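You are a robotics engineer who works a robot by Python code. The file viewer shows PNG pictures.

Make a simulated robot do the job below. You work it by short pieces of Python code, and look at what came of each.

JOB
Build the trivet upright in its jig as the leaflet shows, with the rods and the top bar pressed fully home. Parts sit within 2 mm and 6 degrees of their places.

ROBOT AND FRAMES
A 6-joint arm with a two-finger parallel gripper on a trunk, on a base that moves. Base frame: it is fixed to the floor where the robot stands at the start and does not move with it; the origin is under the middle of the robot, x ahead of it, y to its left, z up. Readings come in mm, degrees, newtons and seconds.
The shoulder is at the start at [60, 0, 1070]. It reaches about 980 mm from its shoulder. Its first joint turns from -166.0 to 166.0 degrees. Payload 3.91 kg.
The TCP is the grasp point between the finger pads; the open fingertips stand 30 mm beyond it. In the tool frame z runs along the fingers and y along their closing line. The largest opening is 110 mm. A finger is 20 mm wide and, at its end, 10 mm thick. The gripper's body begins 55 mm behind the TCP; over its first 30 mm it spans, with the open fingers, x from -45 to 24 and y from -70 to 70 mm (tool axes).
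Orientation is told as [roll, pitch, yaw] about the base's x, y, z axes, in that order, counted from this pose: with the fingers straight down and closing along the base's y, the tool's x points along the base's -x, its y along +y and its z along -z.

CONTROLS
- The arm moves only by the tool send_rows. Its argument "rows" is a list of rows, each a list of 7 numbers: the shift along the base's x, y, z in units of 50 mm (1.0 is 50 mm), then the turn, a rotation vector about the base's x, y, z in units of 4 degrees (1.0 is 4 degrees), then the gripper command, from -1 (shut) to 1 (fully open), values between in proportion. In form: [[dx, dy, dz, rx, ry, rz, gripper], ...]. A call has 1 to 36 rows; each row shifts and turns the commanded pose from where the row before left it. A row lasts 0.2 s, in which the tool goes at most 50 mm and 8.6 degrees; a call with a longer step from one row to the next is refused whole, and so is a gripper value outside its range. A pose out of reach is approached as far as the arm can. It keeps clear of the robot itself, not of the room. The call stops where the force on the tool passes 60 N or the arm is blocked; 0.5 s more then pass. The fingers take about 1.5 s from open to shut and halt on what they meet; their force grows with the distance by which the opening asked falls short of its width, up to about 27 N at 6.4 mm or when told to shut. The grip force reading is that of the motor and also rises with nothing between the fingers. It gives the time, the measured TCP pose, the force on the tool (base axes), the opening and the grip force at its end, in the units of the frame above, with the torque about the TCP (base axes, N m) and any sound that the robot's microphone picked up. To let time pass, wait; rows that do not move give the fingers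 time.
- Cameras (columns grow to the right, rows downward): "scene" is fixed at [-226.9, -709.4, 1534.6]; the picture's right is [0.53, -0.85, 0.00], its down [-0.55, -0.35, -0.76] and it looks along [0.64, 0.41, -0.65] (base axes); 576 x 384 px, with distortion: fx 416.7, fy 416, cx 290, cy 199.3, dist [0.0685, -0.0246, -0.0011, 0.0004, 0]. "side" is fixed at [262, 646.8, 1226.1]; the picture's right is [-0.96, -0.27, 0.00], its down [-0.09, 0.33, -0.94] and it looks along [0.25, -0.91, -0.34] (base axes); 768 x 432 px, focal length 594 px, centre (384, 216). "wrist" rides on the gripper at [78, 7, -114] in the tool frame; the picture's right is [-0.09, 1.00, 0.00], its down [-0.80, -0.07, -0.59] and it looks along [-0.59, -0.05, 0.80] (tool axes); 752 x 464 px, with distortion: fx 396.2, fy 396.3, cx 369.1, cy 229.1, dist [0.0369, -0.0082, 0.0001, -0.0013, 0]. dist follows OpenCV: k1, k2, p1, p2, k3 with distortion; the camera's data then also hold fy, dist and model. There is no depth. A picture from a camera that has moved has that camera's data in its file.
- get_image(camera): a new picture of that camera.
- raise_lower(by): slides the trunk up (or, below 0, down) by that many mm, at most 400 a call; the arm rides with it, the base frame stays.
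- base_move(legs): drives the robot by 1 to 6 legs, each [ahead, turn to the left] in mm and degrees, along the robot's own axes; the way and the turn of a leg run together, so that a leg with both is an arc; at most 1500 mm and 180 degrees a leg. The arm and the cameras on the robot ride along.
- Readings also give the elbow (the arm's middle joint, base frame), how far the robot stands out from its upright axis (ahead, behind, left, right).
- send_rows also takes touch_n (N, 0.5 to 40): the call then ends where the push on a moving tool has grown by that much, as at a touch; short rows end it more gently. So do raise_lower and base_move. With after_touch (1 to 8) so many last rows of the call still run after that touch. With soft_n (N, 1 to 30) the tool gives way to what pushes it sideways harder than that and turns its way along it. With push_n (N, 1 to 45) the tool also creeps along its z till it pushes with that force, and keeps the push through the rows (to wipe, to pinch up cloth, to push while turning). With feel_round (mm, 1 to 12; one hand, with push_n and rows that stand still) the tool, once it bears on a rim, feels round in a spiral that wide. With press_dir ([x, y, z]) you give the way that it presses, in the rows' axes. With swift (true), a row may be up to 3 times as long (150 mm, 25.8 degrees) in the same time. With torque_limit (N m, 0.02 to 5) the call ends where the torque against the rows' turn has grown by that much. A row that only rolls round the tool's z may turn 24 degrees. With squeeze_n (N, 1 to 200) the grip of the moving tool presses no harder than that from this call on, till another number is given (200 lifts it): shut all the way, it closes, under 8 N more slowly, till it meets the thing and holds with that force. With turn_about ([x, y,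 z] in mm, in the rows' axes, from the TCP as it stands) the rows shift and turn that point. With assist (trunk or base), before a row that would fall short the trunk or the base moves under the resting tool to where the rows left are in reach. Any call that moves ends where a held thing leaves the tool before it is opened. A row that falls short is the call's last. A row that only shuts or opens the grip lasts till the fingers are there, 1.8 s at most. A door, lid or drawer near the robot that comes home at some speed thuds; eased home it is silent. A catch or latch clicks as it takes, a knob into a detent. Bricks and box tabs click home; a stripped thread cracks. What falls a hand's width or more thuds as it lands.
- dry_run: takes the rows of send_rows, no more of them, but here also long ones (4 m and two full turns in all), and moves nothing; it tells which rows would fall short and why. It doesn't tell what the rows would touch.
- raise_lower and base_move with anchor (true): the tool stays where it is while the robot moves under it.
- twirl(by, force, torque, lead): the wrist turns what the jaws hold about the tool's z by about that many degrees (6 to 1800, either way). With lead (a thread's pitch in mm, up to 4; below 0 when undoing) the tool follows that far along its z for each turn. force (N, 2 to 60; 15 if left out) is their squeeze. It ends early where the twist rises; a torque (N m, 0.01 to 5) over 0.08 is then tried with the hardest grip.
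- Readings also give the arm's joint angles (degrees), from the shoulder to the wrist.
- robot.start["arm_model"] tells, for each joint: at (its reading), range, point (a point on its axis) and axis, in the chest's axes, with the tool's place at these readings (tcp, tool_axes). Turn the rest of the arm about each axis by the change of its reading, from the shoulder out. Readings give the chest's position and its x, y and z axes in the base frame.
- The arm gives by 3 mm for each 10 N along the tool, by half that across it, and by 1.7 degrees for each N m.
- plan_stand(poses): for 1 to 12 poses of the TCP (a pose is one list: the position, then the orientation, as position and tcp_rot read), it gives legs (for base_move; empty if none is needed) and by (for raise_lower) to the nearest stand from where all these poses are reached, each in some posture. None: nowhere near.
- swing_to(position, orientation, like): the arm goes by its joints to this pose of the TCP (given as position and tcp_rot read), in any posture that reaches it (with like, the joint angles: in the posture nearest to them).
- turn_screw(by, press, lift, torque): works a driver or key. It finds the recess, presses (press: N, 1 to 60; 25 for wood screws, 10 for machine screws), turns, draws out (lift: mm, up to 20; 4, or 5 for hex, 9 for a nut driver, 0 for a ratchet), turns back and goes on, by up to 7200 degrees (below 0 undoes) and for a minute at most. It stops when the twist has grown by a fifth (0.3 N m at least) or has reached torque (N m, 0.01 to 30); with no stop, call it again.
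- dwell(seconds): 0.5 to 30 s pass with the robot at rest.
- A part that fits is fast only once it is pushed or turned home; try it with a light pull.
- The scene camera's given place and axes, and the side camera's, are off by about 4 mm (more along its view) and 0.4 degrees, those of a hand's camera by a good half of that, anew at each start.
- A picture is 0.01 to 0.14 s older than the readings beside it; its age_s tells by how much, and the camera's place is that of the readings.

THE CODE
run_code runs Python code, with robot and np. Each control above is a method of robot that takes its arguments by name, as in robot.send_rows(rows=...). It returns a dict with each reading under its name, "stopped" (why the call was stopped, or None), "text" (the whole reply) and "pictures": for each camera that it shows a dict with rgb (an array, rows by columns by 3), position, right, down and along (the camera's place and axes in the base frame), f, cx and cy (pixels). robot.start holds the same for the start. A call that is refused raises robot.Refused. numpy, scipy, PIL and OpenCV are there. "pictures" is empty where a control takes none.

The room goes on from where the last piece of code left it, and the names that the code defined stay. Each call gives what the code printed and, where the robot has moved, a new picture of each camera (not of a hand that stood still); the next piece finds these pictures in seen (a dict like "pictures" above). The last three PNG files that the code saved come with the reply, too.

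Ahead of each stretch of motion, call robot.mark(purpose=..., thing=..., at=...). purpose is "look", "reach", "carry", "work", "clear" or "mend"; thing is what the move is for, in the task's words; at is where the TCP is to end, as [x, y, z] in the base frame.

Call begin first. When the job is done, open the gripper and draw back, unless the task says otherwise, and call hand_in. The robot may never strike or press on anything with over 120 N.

Request:
begin()

```text
The code runs in /workdir/runs/start0.
t: 0.0
position: [451.1, 199.7, 1106.1]
tcp_rot: [0.0, 0.0, 0.1]
contact_force: [0.7, 0.9, -0.4]
torque: [0.02, -0.06, -0.03]
grip_width: 110.1
grip_force: 0.1
joint angles: [-27.1, 8.8, 0.0, 110.7, 0.0, 60.6, 27.1]
elbow: [148.2, 46.7, 1459.8]
trunk travel left (down, up): [-495.0, 115.0]
robot x, y, heading: [-1.4, -0.3, -0.1]
stands out: [506.0, 260.0, 270.0, 263.0]
chest position: [0.2, 0.6, 1070.4]
chest axes: [[1.0, 0.0, -0.0001], [0.0, 1.0, 0.0], [0.0001, 0.0, 1.0]]
at 0 s; pictures: scene, wrist, side
```

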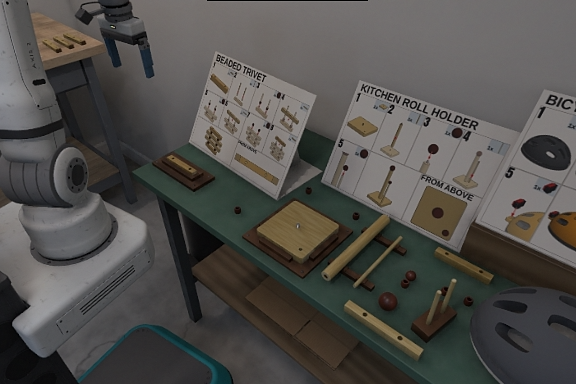

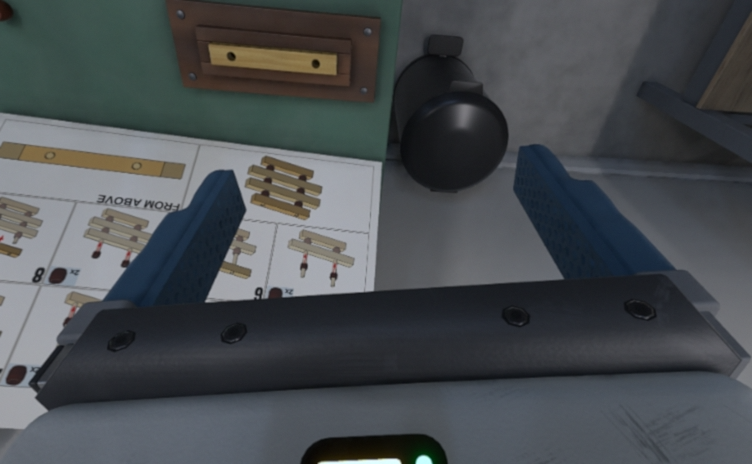

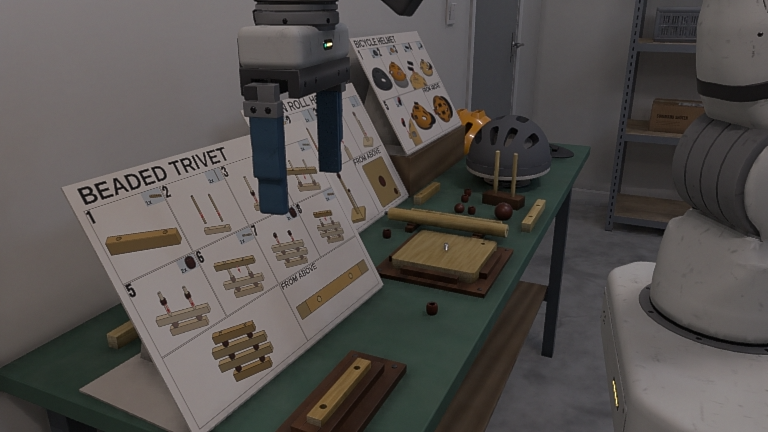

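```python
from PIL import Image
import cv2, os
print(robot.start.keys())
P=robot.start['pictures']
for k,v in P.items():
    print(k,{a:b for a,b in v.items() if a!='rgb'})
print(robot.start['arm_model'])
def crop(pic,box,s,name):
    im=Image.fromarray(pic['rgb'] if isinstance(pic,dict) else pic).crop(box)
    im=im.resize((int(im.width*s),int(im.height*s)),Image.LANCZOS); im.save(name)
crop(P['side'],(50,130,400,432),4,'a.png')
crop(P['scene'],(140,40,340,220),6,'b.png')
crop(P['scene'],(290,170,520,380),6,'c.png')
print(os.getcwd())
```

```text
dict_keys(['stopped', 'text', 't', 'position', 'tcp_rot', 'contact_force', 'torque', 'grip_width', 'grip_force', 'joint angles', 'elbow', 'trunk travel left (down, up)', 'robot x, y, heading', 'stands out', 'chest position', 'chest axes', 'pictures', 'arm_model'])
scene {'position': array([-226.9, -709.4, 1534.6]), 'right': array([ 0.5334, -0.8458,  0.    ]), 'down': array([-0.5489, -0.3462, -0.7609]), 'along': array([ 0.6436,  0.4059, -0.6489]), 'f': 416.7, 'cx': 290.0, 'cy': 199.3, 'fy': 416.0, 'dist': array([ 0.0685, -0.0246, -0.0011,  0.0004,  0.    ]), 'model': 'radial', 'age_s': 0.025}
wrist {'position': array([ 373.6,  207. , 1220.1]), 'right': array([8.850e-02, 9.961e-01, 9.000e-04]), 'down': array([ 0.8017, -0.0718,  0.5935]), 'along': array([ 0.5912, -0.0518, -0.8049]), 'f': 396.2, 'cx': 369.1, 'cy': 229.1, 'fy': 396.3, 'dist': array([ 0.0369, -0.0082,  0.0001, -0.0013,  0.    ]), 'model': 'radial', 'age_s': 0.02}
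side {'position': array([ 262. ,  646.8, 1226.1]), 'right': array([-0.9637, -0.2669,  0.    ]), 'down': array([-0.0912,  0.3291, -0.9399]), 'along': array([ 0.2509, -0.9058, -0.3415]), 'f': 593.5, 'cx': 384.0, 'cy': 216.0, 'age_s': 0.023}
{'at': [-27.08, 8.77, 0.0, 110.67, 0.0, 60.56, 27.08], 'range': [[-164.0, 164.0], [-84.0, 118.0], [0.0, 0.0], [2.0, 147.0], [-164.0, 164.0], [-115.0, 115.0], [-172.0, 172.0]], 'point': [[59.9, 0.0, -159.8], [59.9, 0.0, 0.2], [76.2, 8.3, 118.8], [147.4, 44.7, 389.7], [255.8, 100.1, 364.5], [450.9, 199.8, 240.8], [450.9, 199.8, 170.8]], 'axis': [[0.0001, 0.0, -1.0], [-0.4552, 0.8904, 0.0], [0.0, 0.0, 0.0], [-0.4552, 0.8904, 0.0], [0.7755, 0.3965, -0.4914], [-0.4552, 0.8904, 0.0], [0.0001, 0.0, -1.0]], 'slides': [False, False, False, False, False, False, False], 'tcp': [450.9, 199.8, 35.8], 'tool_axes': [[-1.0, 0.0, -0.0001], [0.0, 1.0, 0.0], [0.0001, 0.0, -1.0]]}
/workdir/runs/start0
at 0 s; pictures: a.png, b.png, c.png
```

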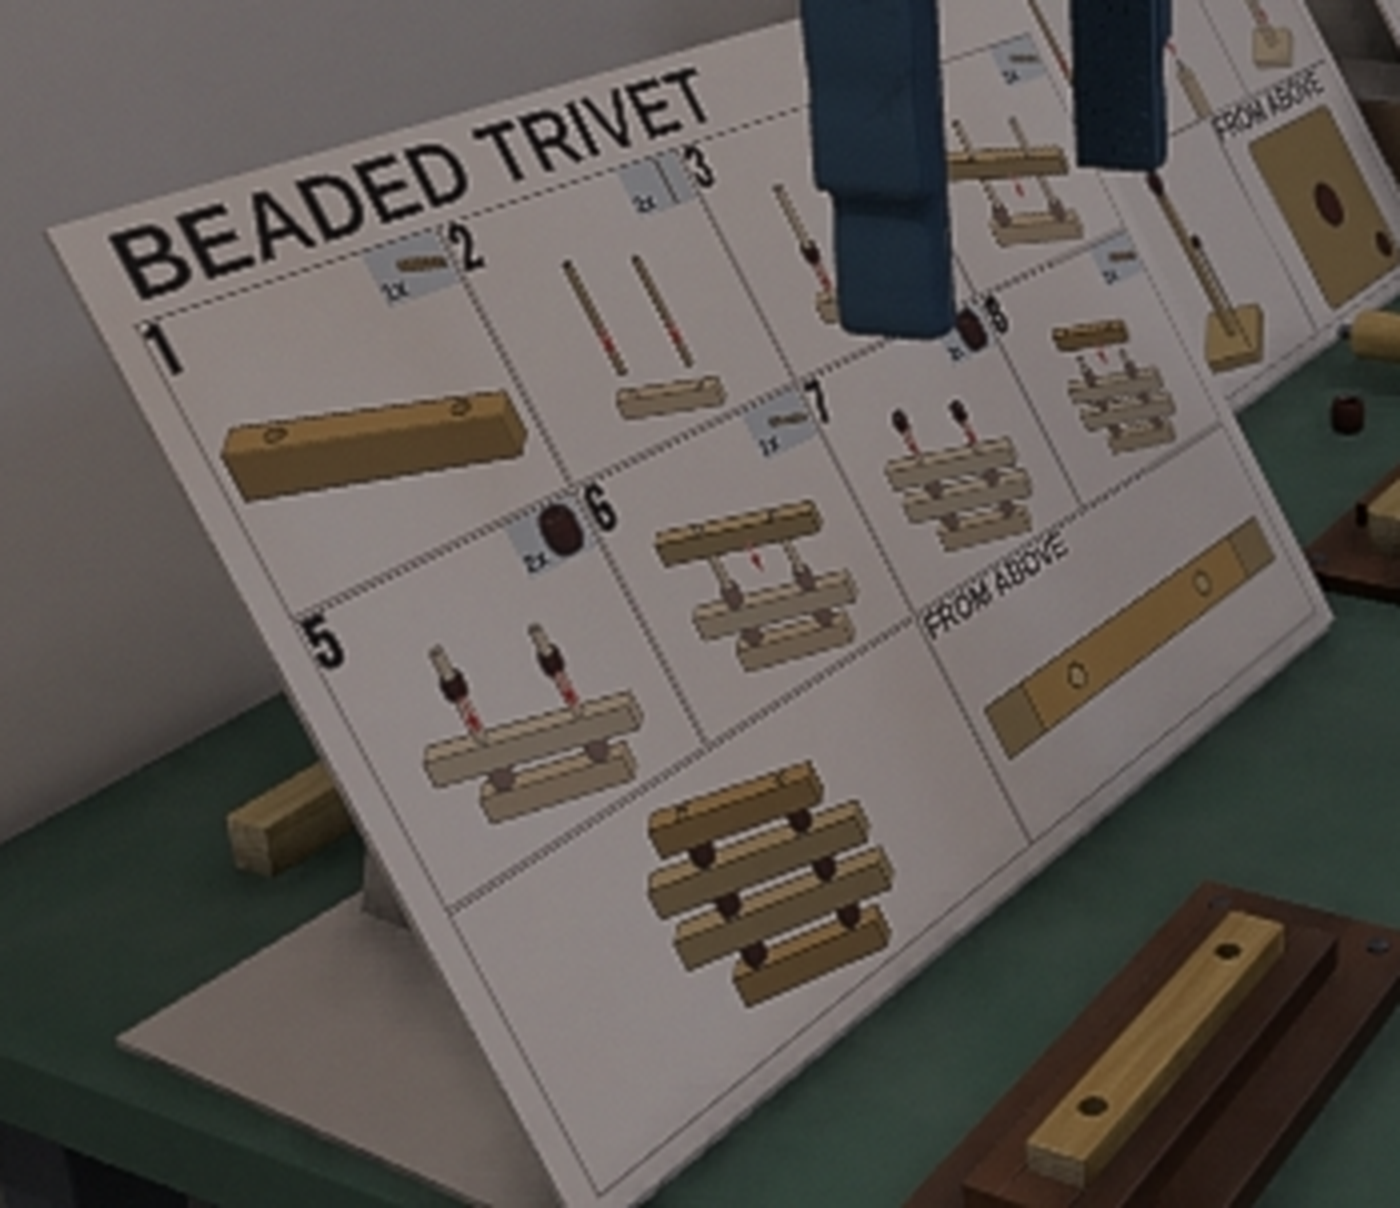

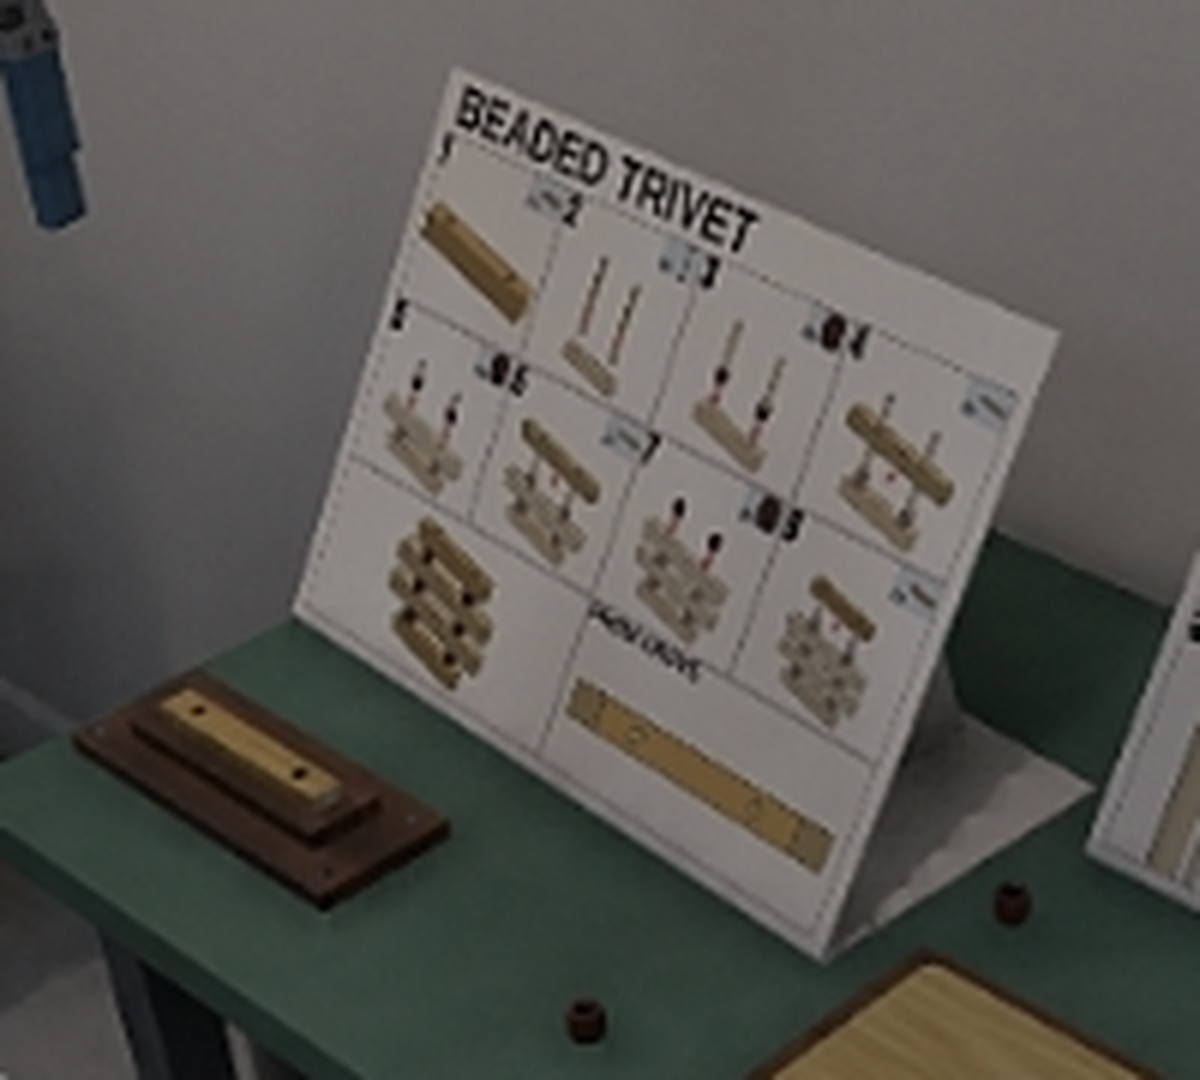

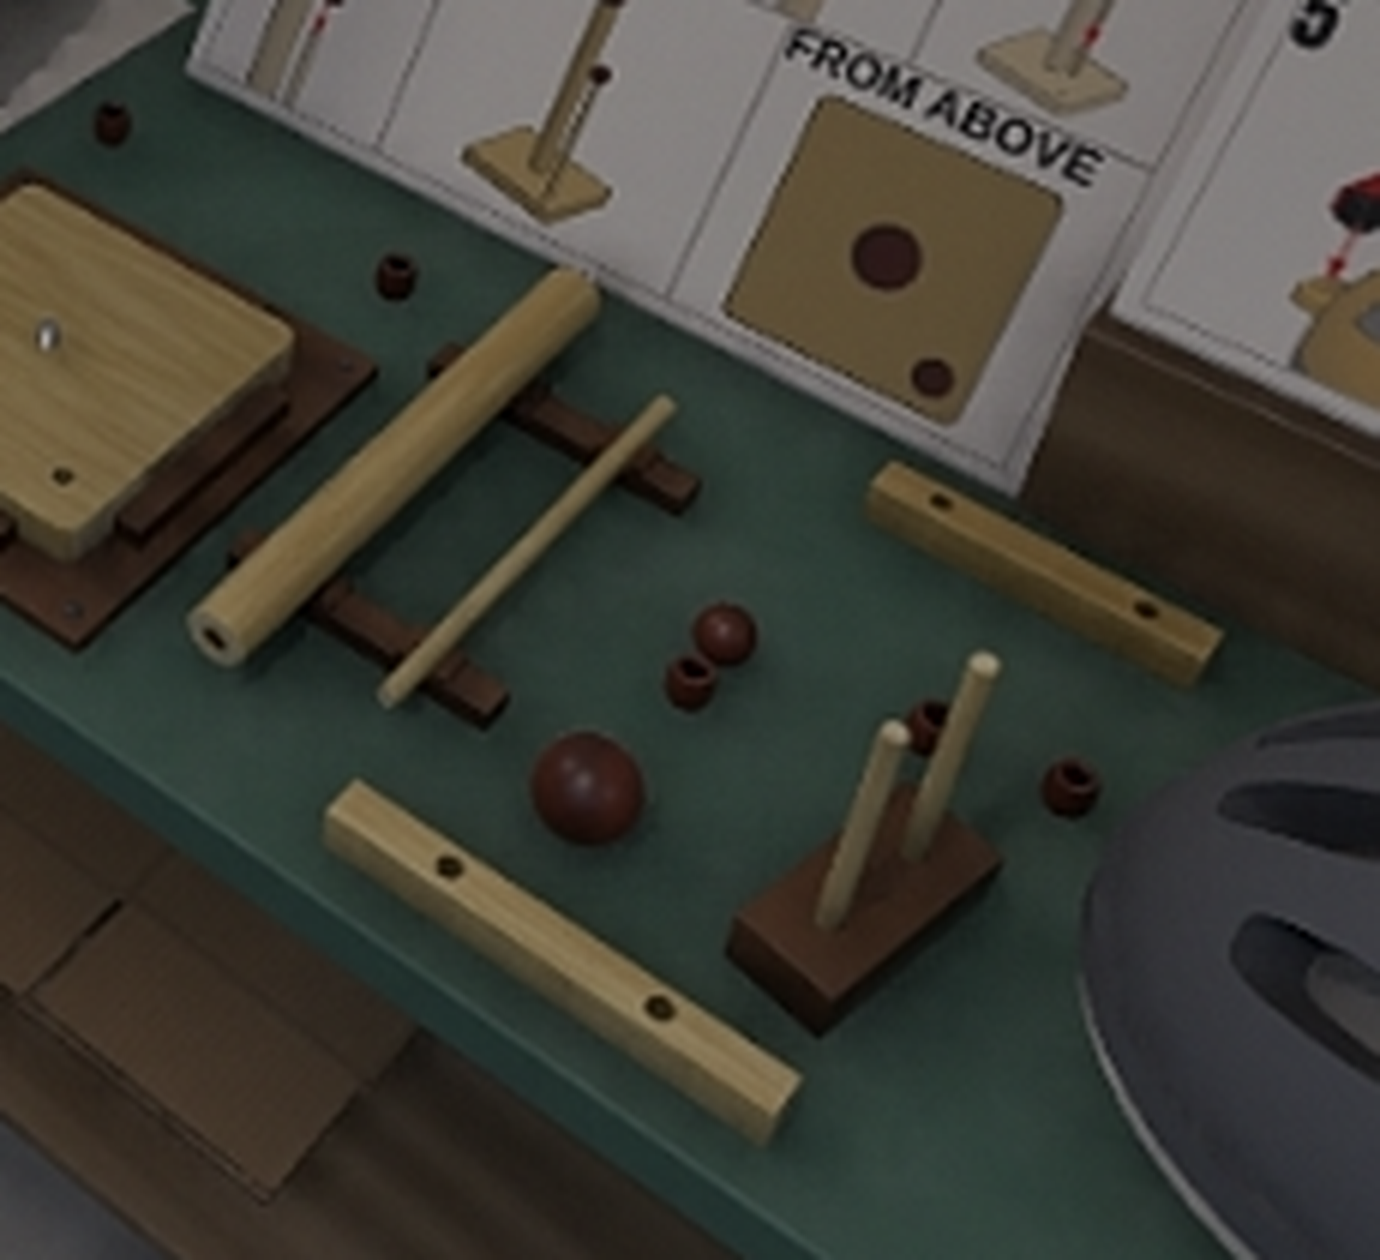

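```python
def KD(p):
    K=np.array([[p['f'],0,p['cx']],[0,p.get('fy',p['f']),p['cy']],[0,0,1.]])
    D=np.array(p.get('dist',np.zeros(5)),float)
    return K,D
def Rm(p):
    R=np.array([p['right'],p['down'],p['along']],float).T
    u,s,vt=np.linalg.svd(R); return u@vt
def ray(p,uv):
    K,D=KD(p)
    n=cv2.undistortPoints(np.array([[uv]],float),K,D)[0,0]
    d=Rm(p)@np.array([n[0],n[1],1]); return np.array(p['position'],float),d/np.linalg.norm(d)
def proj(p,X):
    K,D=KD(p); X=np.atleast_2d(np.array(X,float))
    c=(X-p['position'])@Rm(p)
    uv,_=cv2.projectPoints(c,np.zeros(3),np.zeros(3),K,D); return uv[:,0].squeeze()
def onz(p,uv,z):
    o,d=ray(p,uv); return o+d*(z-o[2])/d[2]
def tri(*obs):
    A=np.zeros((3,3));b=np.zeros(3)
    for p,uv in obs:
        o,d=ray(p,uv);M=np.eye(3)-np.outer(d,d);A+=M;b+=M@o
    X=np.linalg.solve(A,b)
    return X,[np.round(proj(p,X)-uv,1) for p,uv in obs]
np.set_printoptions(precision=2,suppress=True)
from PIL import ImageDraw
def gcrop(pic,box,s,name,step=10,gain=1.0,pts=None):
    a=pic['rgb'] if isinstance(pic,dict) else pic
    a=np.clip(a.astype(float)*gain,0,255).astype(np.uint8)
    im=Image.fromarray(a).crop(box)
    im=im.resize((int(im.width*s),int(im.height*s)),Image.BICUBIC)
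    d=ImageDraw.Draw(im)
    for x in range((box[0]//step+1)*step,box[2],step):
        X=(x-box[0]+.5)*s; d.line([X,0,X,8],fill='yellow'); d.text((X+2,8),str(x),fill='yellow')
    for y in range((box[1]//step+1)*step,box[3],step):
        Y=(y-box[1]+.5)*s; d.line([0,Y,8,Y],fill='yellow'); d.text((10,Y-5),str(y),fill='yellow')
    if pts is not None:
        for u,v in np.atleast_2d(pts):
            X=(u-box[0]+.5)*s;Y=(v-box[1]+.5)*s; d.ellipse([X-1.5,Y-1.5,X+1.5,Y+1.5],fill='cyan')
    im.save(name)
gcrop(P['side'],(370,130,570,270),7,'a.png',gain=1.5)
gcrop(P['side'],(270,290,450,432),7,'b.png',gain=1.5)
gcrop(P['wrist'],(150,0,400,120),6,'c.png',gain=1.3)
```

```text
at 0 s; pictures: a.png, b.png, c.png
```

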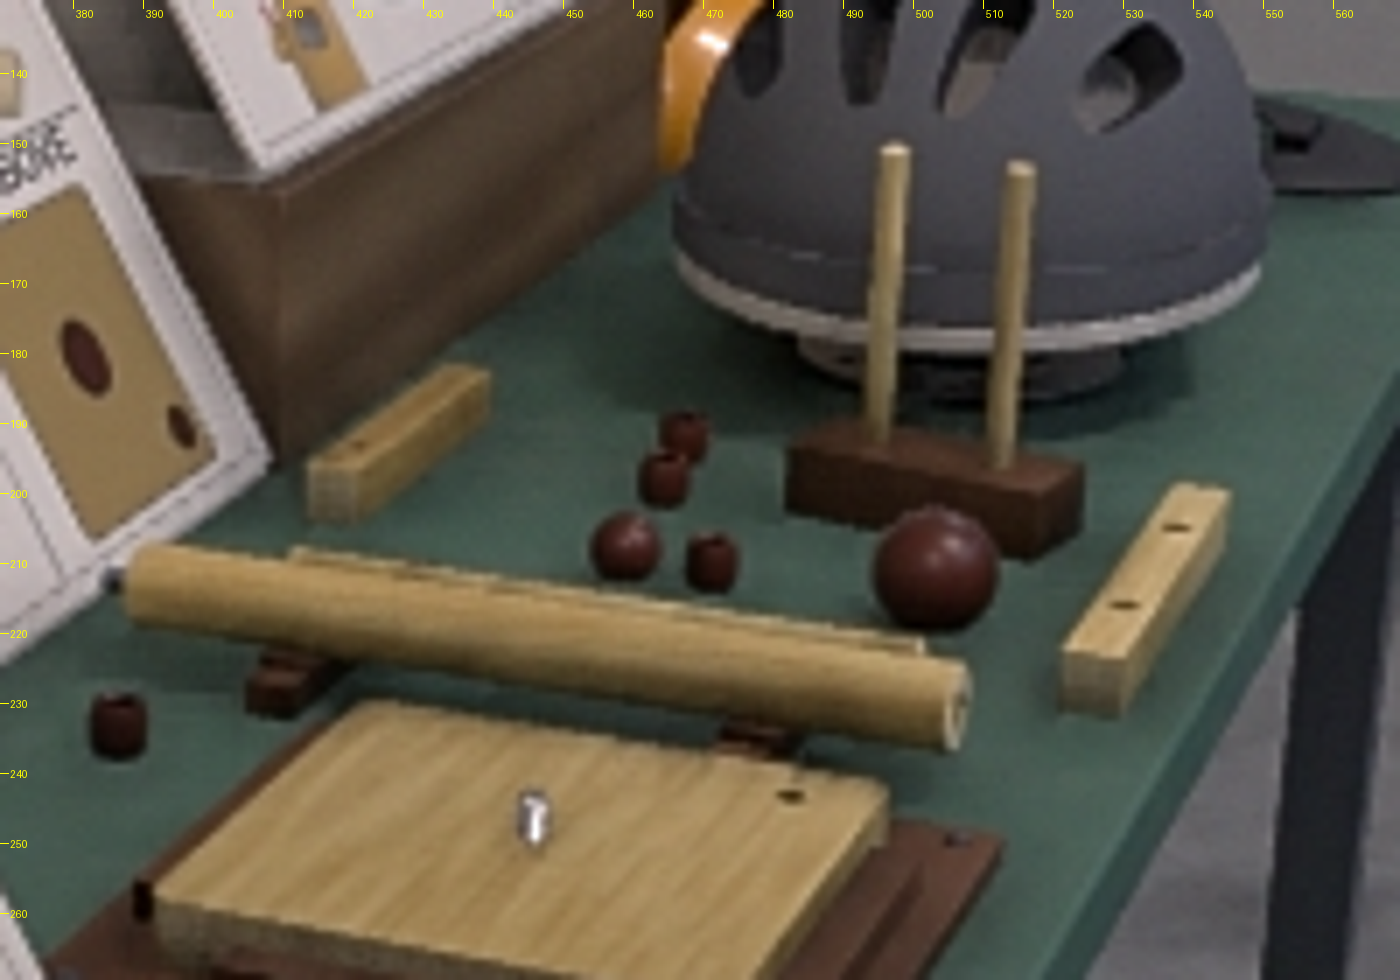

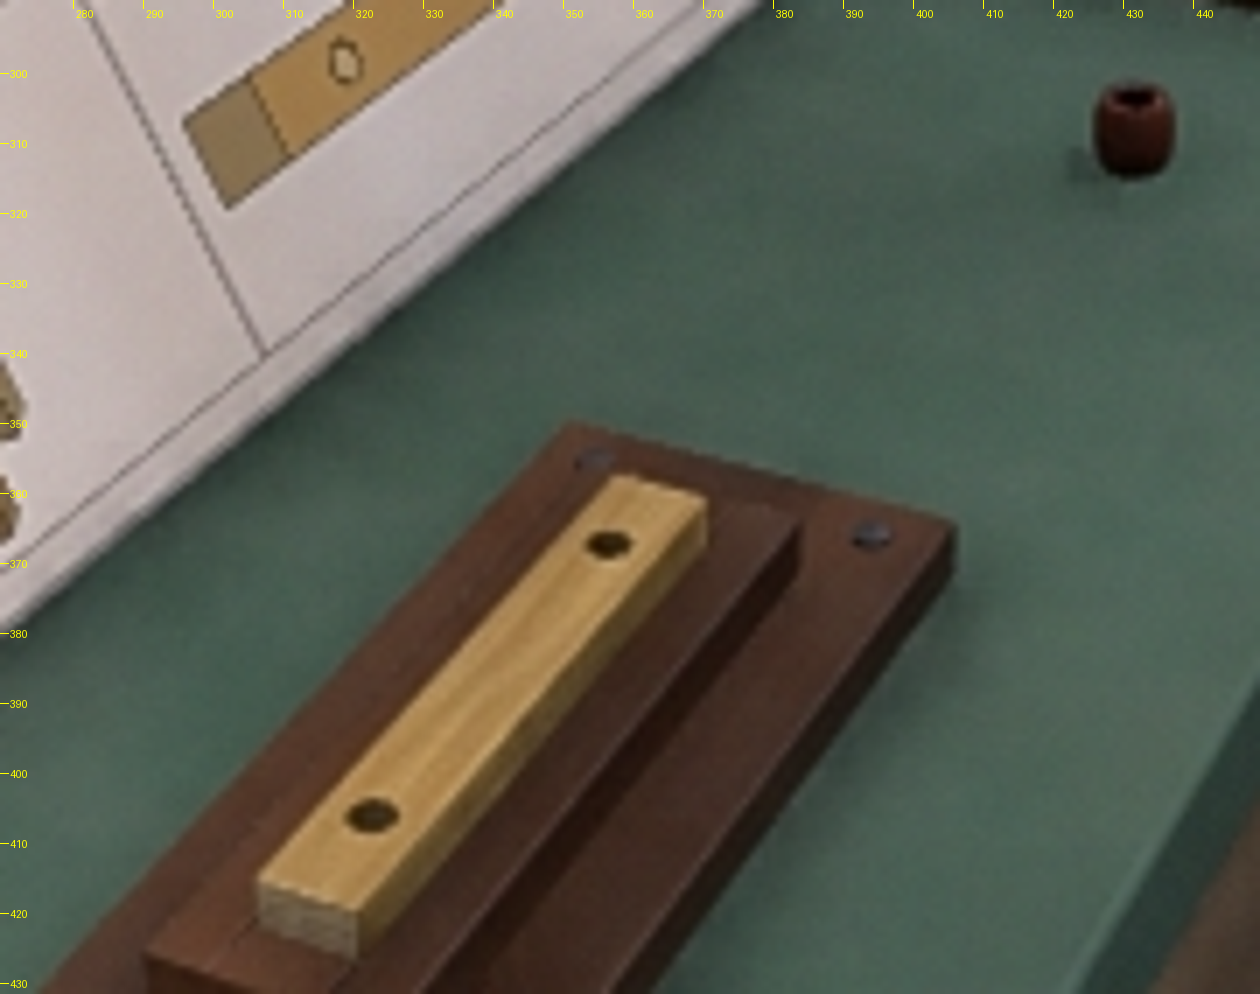

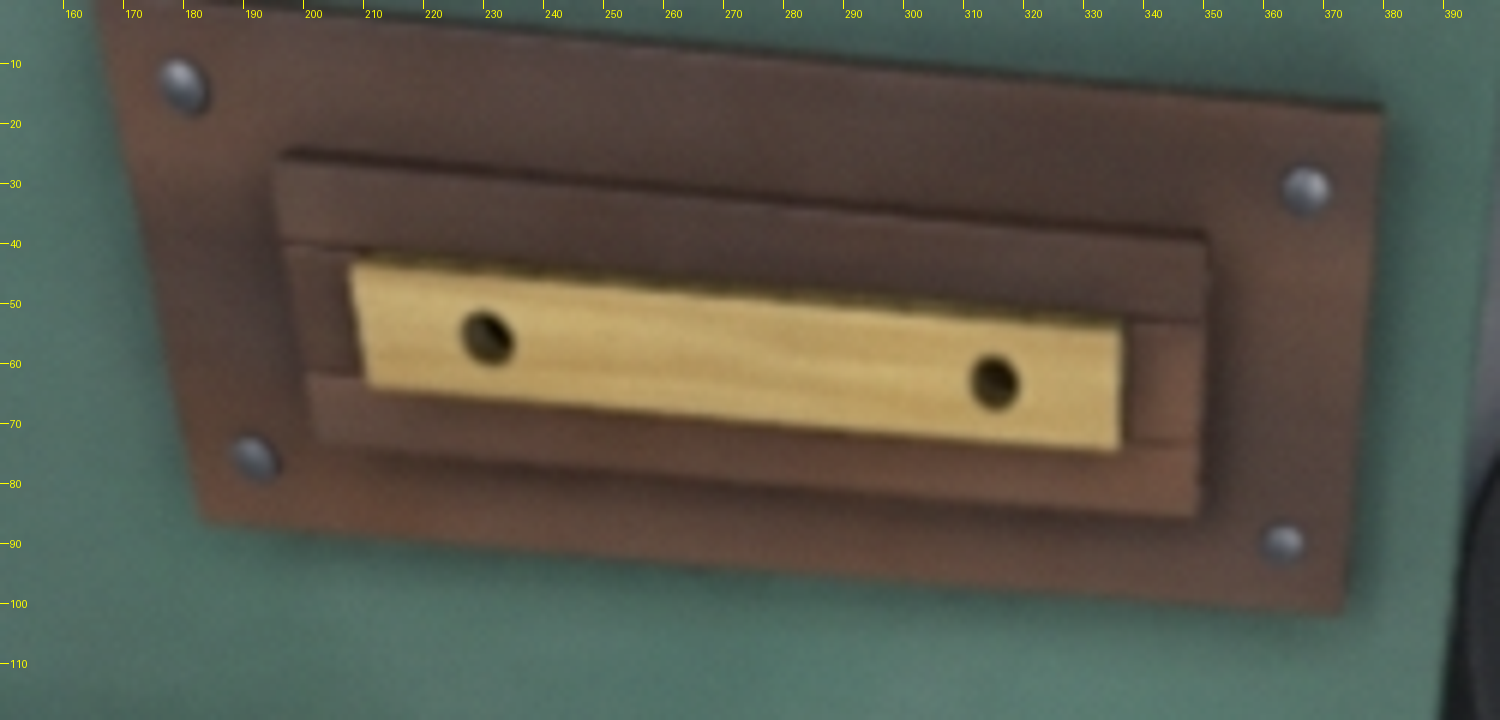

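```python
sc,sd,wr=P['scene'],P['side'],P['wrist']
def px(box,s,X,Y): return np.array([box[0]+X/s-.5,box[1]+Y/s-.5])
bs=lambda X,Y:px((140,40),6,X,Y); cs=lambda X,Y:px((290,170),6,X,Y)
a_=lambda X,Y:px((370,130),7,X,Y); b_=lambda X,Y:px((270,290),7,X,Y); w_=lambda X,Y:px((150,0),6,X,Y)
a0=lambda X,Y:px((50,130),4,X,Y)
obs={
'holeL':[(sc,bs(198,710)),(sd,b_(372,816)),(wr,w_(995,382))],
'holeR':[(sc,bs(299,773)),(sd,b_(607,544)),(wr,w_(487,338))],
'screwNR':[(sc,bs(326,870)),(sd,b_(870,535)),(wr,w_(184,87))],
'screwFR':[(sc,bs(412,820)),(sd,b_(594,460)),(wr,w_(256,458))],
'bead1':[(sc,bs(586,1022)),(sd,b_(1134,130))],
'bead2':[(sc,cs(112,123)),(sd,a_(160,900))],
'bead3':[(sc,cs(396,277)),(sd,a_(118,725))],
'bead4':[(sc,cs(691,682)),(sd,a_(712,563))],
'bead5':[(sc,cs(932,727)),(sd,a_(664,479))],
'bead6':[(sc,cs(1071,787)),(sd,a_(685,436))],
'ball':[(sc,cs(588,788)),(sd,a_(936,568))],
'ball2':[(sc,cs(725,634)),(sd,a_(625,546))],
'rodNtop':[(sc,cs(895,733)),(sd,a_(1021,166))],
'rodFtop':[(sc,cs(985,664)),(sd,a_(895,150))],
'rodNbot':[(sc,cs(829,920)),(sd,a_(1002,465))],
'rodFbot':[(sc,cs(918,851)),(sd,a_(878,440))],
'long_h1':[(sc,cs(449,867)),(sd,a_(1124,604))],
'long_h2':[(sc,cs(659,1008)),(sd,a_(1177,527))],
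'top_h1':[(sc,cs(940,501)),(sd,a_(360,444))],
'leafTL':[(sc,bs(455,66)),(sd,a0(47,231))],
'leafBR':[(sc,bs(822,962)),(sd,a0(1334,622))],
'stud':[(sc,cs(48,330)),(sd,a_(535,805))],
}
for k,o in obs.items():
    print(k,*tri(*o))
```

```text
holeL [468.77 146.86 809.76] [array([ 0.6, -0.5]), array([1. , 0.7]), array([ 0.6, -0.9])]
holeR [455.74  67.35 809.88] [array([ 0.6, -0.5]), array([1.2, 0.4]), array([ 1. , -0.7])]
screwNR [420.67  23.81 790.14] [array([ 0.2, -0.1]), array([0.8, 0. ]), array([0.8, 0.3])]
screwFR [475.23  15.48 790.37] [array([ 0.7, -0.7]), array([1.3, 0.6]), array([ 1. , -0.9])]
bead1 [ 404.98 -143.74  785.53] [array([ 0.3, -0.4]), array([0.7, 0.6])]
bead2 [ 518.77 -284.77  812.65] [array([-3.8,  6.7]), array([-7.7, -8.9])]
bead3 [ 552.72 -422.99  786.04] [array([ 0.2, -0.3]), array([0.3, 0.4])]
bead4 [ 408.03 -610.81  785.92] [array([ 0., -0.]), array([0., 0.])]
bead5 [ 435.04 -691.05  786.34] [array([ 0., -0.]), array([0., 0.])]
bead6 [ 434.8  -739.42  786.87] [array([-0.,  0.]), array([-0., -0.])]
ball [ 336.77 -598.1   794.99] [array([ 0.1, -0.2]), array([0.2, 0.2])]
ball2 [ 435.99 -613.78  787.58] [array([ 0.2, -0.3]), array([0.2, 0.3])]
rodNtop [ 324.37 -685.23  903.05] [array([ 0.2, -0.4]), array([0.2, 0.2])]
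rodFtop [ 366.   -700.65  902.26] [array([ 0.1, -0.2]), array([0.1, 0.1])]
rodNbot [ 323.71 -685.79  802.78] [array([-0.,  0.]), array([-0., -0.])]
rodFbot [ 365.85 -702.42  802.88] [array([-0.1,  0.1]), array([-0.1, -0.1])]
long_h1 [ 278.67 -571.03  798.11] [array([ 0.2, -0.3]), array([0.2, 0.2])]
long_h2 [ 265.99 -650.01  798.1 ] [array([ 0. , -0.1]), array([0.1, 0. ])]
top_h1 [ 533.95 -662.33  798.92] [array([ 0.1, -0.1]), array([0.1, 0.1])]
leafTL [ 738.45  171.22 1043.25] [array([ 0.1, -0.6]), array([1. , 1.5])]
leafBR [ 499.59 -207.4   781.32] [array([ 0.2, -0.3]), array([0.4, 0.4])]
stud [ 416.01 -326.62  815.37] [array([ 0.2, -0.3]), array([0.4, 0.4])]
at 0 s; pictures: none, as the robot has not moved
```

```python
ZT=778
print('bead2',onz(sc,cs(112,123),786), proj(sd,onz(sc,cs(112,123),786)))
for n,p,uv,z in [('hid end bot L',sd,a0(235,862),ZT),('hid end bot R',sd,a0(272,875),ZT),('hid top L',sd,a0(228,815),ZT+20),('hid top R',sd,a0(267,828),ZT+20),('hid far topL',sd,a0(322,763),ZT+20),('hid far botR',sd,a0(352,829),ZT),
 ('foot corner',sd,a0(118,1043),ZT),('foot corner R',sc,bs(1095,788),ZT),('leafBL',sc,bs(292,612),ZT),('leafBL w',wr,(382,162),ZT),('leafBL sd',sd,a0(600,1230),ZT),
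 ('leaf2BL',sc,bs(1087,855),ZT),('leaf2BR',sc,cs(1015,495),ZT),('table far L',sd,(0,372),ZT),('table far',sd,a0(280,692),ZT),('table near L',sc,(133,171),ZT),('table near',sc,cs(820,1255),ZT),('table back',sc,bs(1000,530),ZT)]:
    print(n,onz(p,uv,z))
def topview(p,z,name,xr=(150,950),yr=(-950,350),s=1.0):
    xs=np.arange(xr[1],xr[0],-1/s); ys=np.arange(yr[1],yr[0],-1/s)
    Y,X=np.meshgrid(ys,xs); pts=np.stack([X,Y,np.full_like(X,z)],-1).reshape(-1,3)
    uv=proj(p,pts).reshape(len(xs),len(ys),2).astype(np.float32)
    im=cv2.remap(p['rgb'],uv[...,0],uv[...,1],cv2.INTER_CUBIC)
    im=Image.fromarray(np.clip(im*1.4,0,255).astype(np.uint8)); d=ImageDraw.Draw(im)
    st=100 if s<3 else 10
    for x in range(int(np.ceil(xr[0]/st))*st,int(xr[1]),st): d.text((0,(xr[1]-x)*s),str(x),fill='yellow'); d.line([0,(xr[1]-x)*s,10,(xr[1]-x)*s],fill='yellow')
    for y in range(int(np.ceil(yr[0]/st))*st,int(yr[1]),st): d.text(((yr[1]-y)*s,0),str(y),fill='yellow'); d.line([(yr[1]-y)*s,0,(yr[1]-y)*s,20],fill='yellow')
    im.save(name)
topview(sc,ZT,'a.png'); topview(sd,ZT,'b.png')
gcrop(sd,(90,300,170,370),12,'c.png',gain=2)
```

```text
bead2 [ 577.61 -263.07  786.  ] [349.47 264.12]
hid end bot L [819.32  63.69 778.  ]
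hid end bot R [801.49  67.22 778.  ]
hid top L [817.01  65.4  798.  ]
hid top R [798.51  68.95 798.  ]
hid far topL [809.01  26.75 798.  ]
hid far botR [794.1   34.48 778.  ]
foot corner [784.06 159.12 778.  ]
foot corner R [ 688.3  -247.19  778.  ]
leafBL [593.54 207.92 778.  ]
leafBL w [597.51 203.47 778.  ]
leafBL sd [596.72 193.01 778.  ]
leaf2BL [ 637.96 -270.54  778.  ]
leaf2BR [ 574.25 -685.03  778.  ]
table far L [909.49 154.53 778.  ]
table far [886.72 -45.14 778.  ]
table near L [382.32 233.59 778.  ]
table near [ 226.25 -719.34  778.  ]
table back [879.46 -78.4  778.  ]
at 0 s; pictures: a.png, b.png, c.png
```

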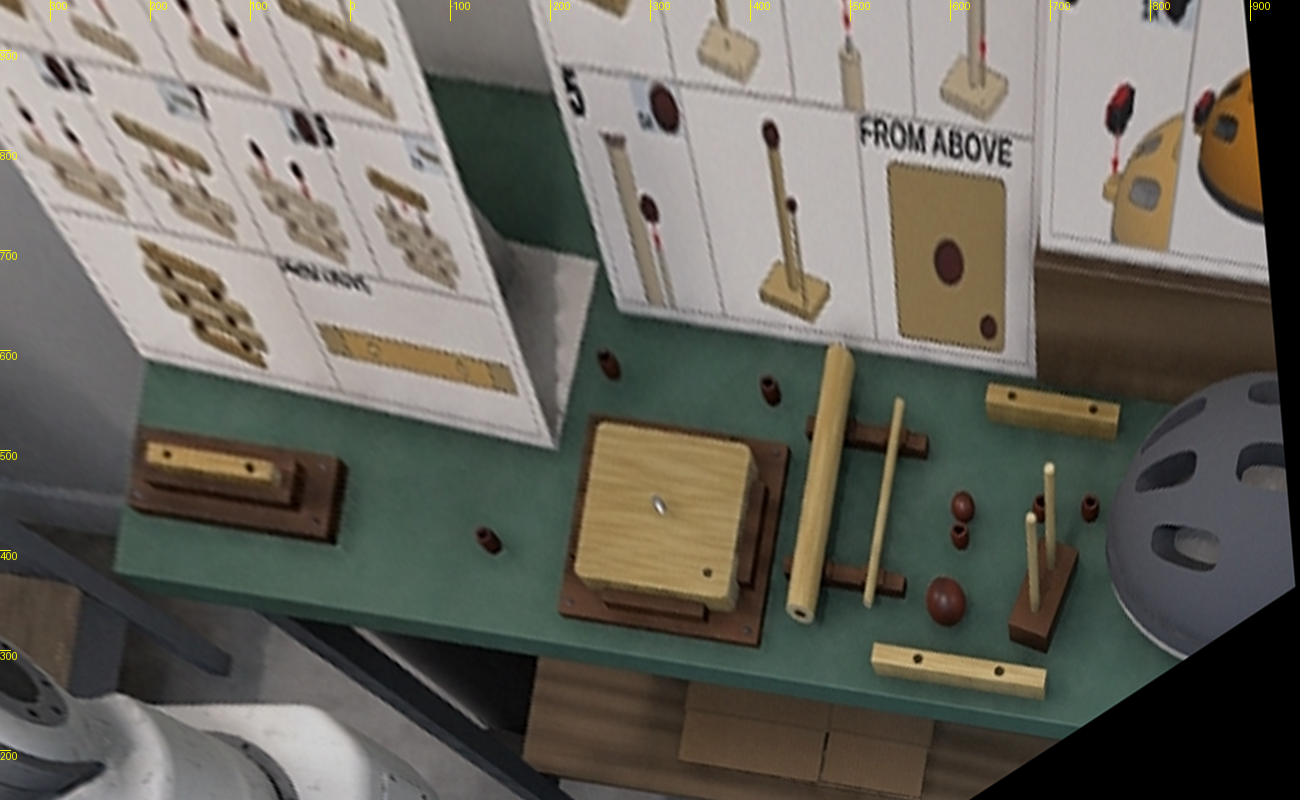

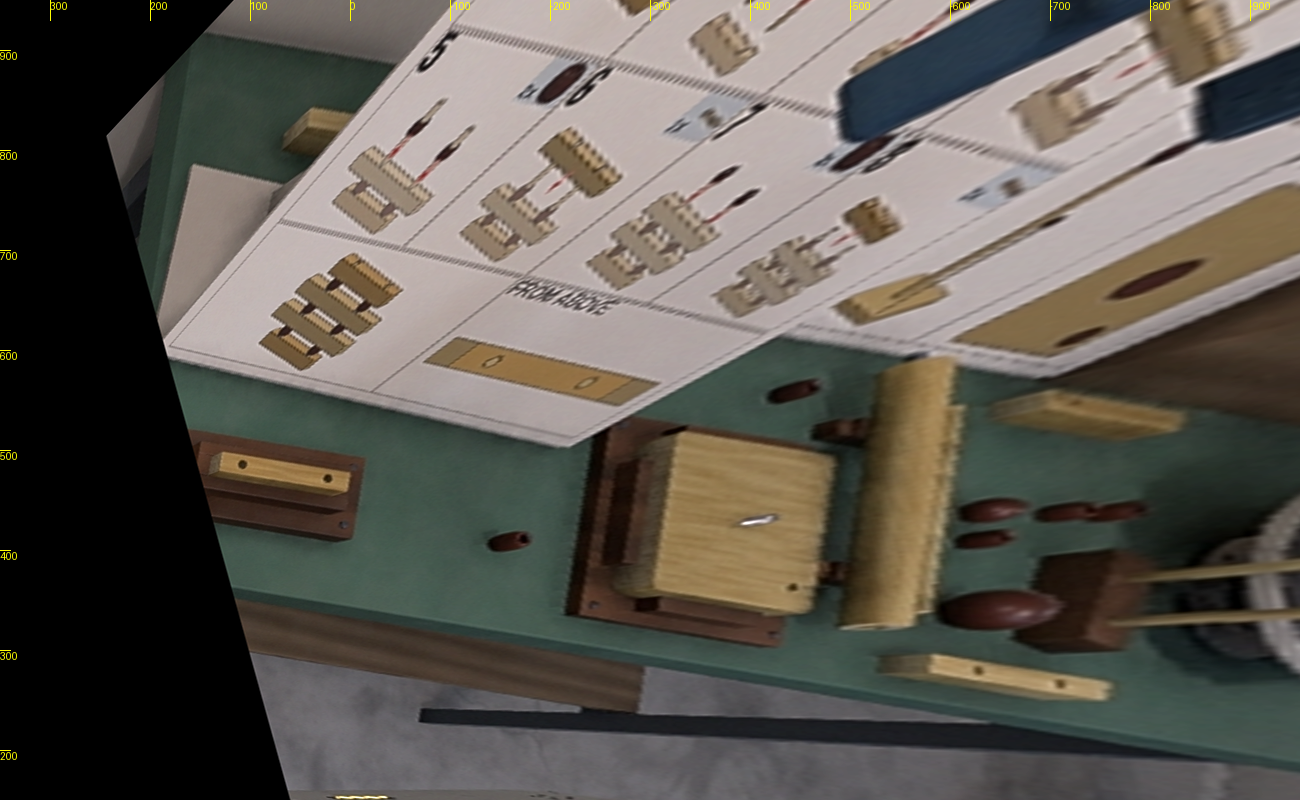

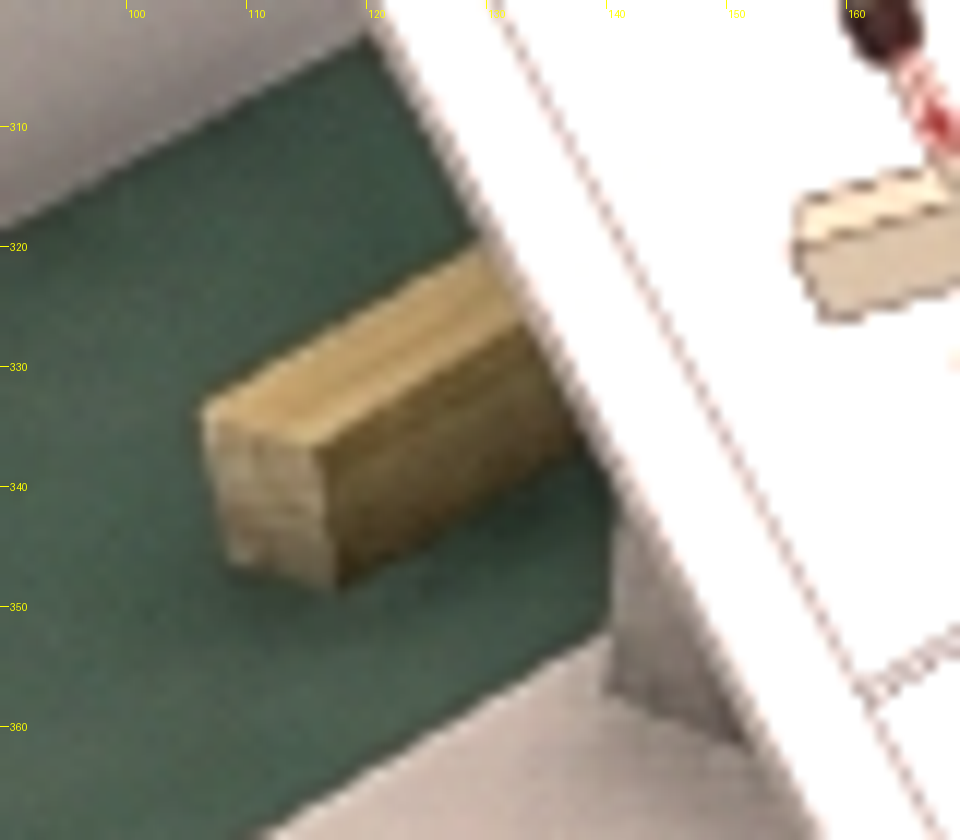

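```python
th=np.radians(-9.3); U=np.array([np.cos(th),np.sin(th),0]); V=np.array([-np.sin(th),np.cos(th),0]); Z=np.array([0,0,1.])
def uv_(X): X=np.array(X,float); return np.array([X@U,X@V,X[2]])
for n,p,uv,z in [('bin base c',wr,(436,97),0),('bin pedal',wr,(445,38),20),('bin top c',wr,(453,142),300),('bench2 leg',wr,(643,90),0),('bench2 leg sc',sc,(132,201),0),('wall',wr,(560,172),0),('wall2',wr,(740,185),0),
  ('table leg',sc,(195,320),0),('table leg far',sd,(548,356),0),('bench2 corner',sc,(105,45),850),
  ('base FL',sc,(148,325),250),('base FR',sc,(230,372),250),('base FL',sc,(148,325),200),('base FR',sc,(230,372),200),('base L',sc,(80,380),200),('chest F',sc,(150,228),780)]:
    X=onz(p,uv,z); print(n,X,uv_(X))
print(tri((wr,(643,90)),(sc,(132,201))))
print('leaf TR',tri((sc,bs(1060,333)),(sd,(299,108))))
poses=[[462,107,950,0,0,-9],[462,107,860,0,0,80],[324,-685,1000,0,0,-20],[366,-701,890,0,0,-20],[435,-739,812,0,0,0],[527,-702,812,0,0,-99],[272,-610,812,0,0,-99],[578,-263,812,0,0,0]]
print(robot.plan_stand(poses=poses))
gcrop(sc,(0,0,290,384),3.5,'a.png',step=20,gain=1.6)
gcrop(sd,(500,0,768,432),3,'b.png',step=20,gain=1.4)
gcrop(sd,(200,0,460,230),5,'c.png',step=20,gain=1.4)
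```

```text
bin base c [787.79 377.1    0.  ] [716.5  499.45   0.  ]
bin pedal [621.4 396.7  20. ] [549.12 491.91  20.  ]
bin top c [800.97 378.67 300.  ] [729.25 503.13 300.  ]
bench2 leg [826.6  993.98   0.  ] [ 655.11 1114.5     0.  ]
bench2 leg sc [810.33 990.54   0.  ] [ 639.6  1108.47    0.  ]
wall [1085.47  804.05    0.  ] [941.27 968.9    0.  ]
wall2 [1195.32 1426.97    0.  ] [ 949.01 1601.38    0.  ]
table leg [418.05 170.2   -0.  ] [385.05 235.52  -0.  ]
table leg far [  181.6  -1316.69     0.  ] [  392.   -1270.04     0.  ]
bench2 corner [895.61 944.68 850.  ] [ 731.17 1076.99  850.  ]
base FL [212.73 151.64 250.  ] [185.43 184.02 250.  ]
base FR [ 230.15 -196.09  250.  ] [ 258.82 -156.32  250.  ]
base FL [229.85 185.15 200.  ] [196.9  219.86 200.  ]
base FR [ 247.94 -176.11  200.  ] [ 273.14 -133.73  200.  ]
base L [-24.4  217.85 200.  ] [-59.28 211.04 200.  ]
chest F [233.69   5.58 780.  ] [229.71  43.27 780.  ]
(array([ 830.11, 1011.76,  -22.31]), [array([ 1.7, -1.7]), array([ 1.1, -0.2])])
leaf TR (array([ 645.07, -240.72, 1054.18]), [array([ 0.9, -4. ]), array([3.1, 5.6])])
{'stopped': None, 'text': 'legs: [[0.0, -90.0], [300.0, 0.0], [0.0, 90.0]]\nby: 0.0', 'legs': [[0.0, -90.0], [300.0, 0.0], [0.0, 90.0]], 'by': 0.0, 'pictures': {}}
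at 0 s; pictures: scene, wrist, side, a.png, b.png, c.png
```

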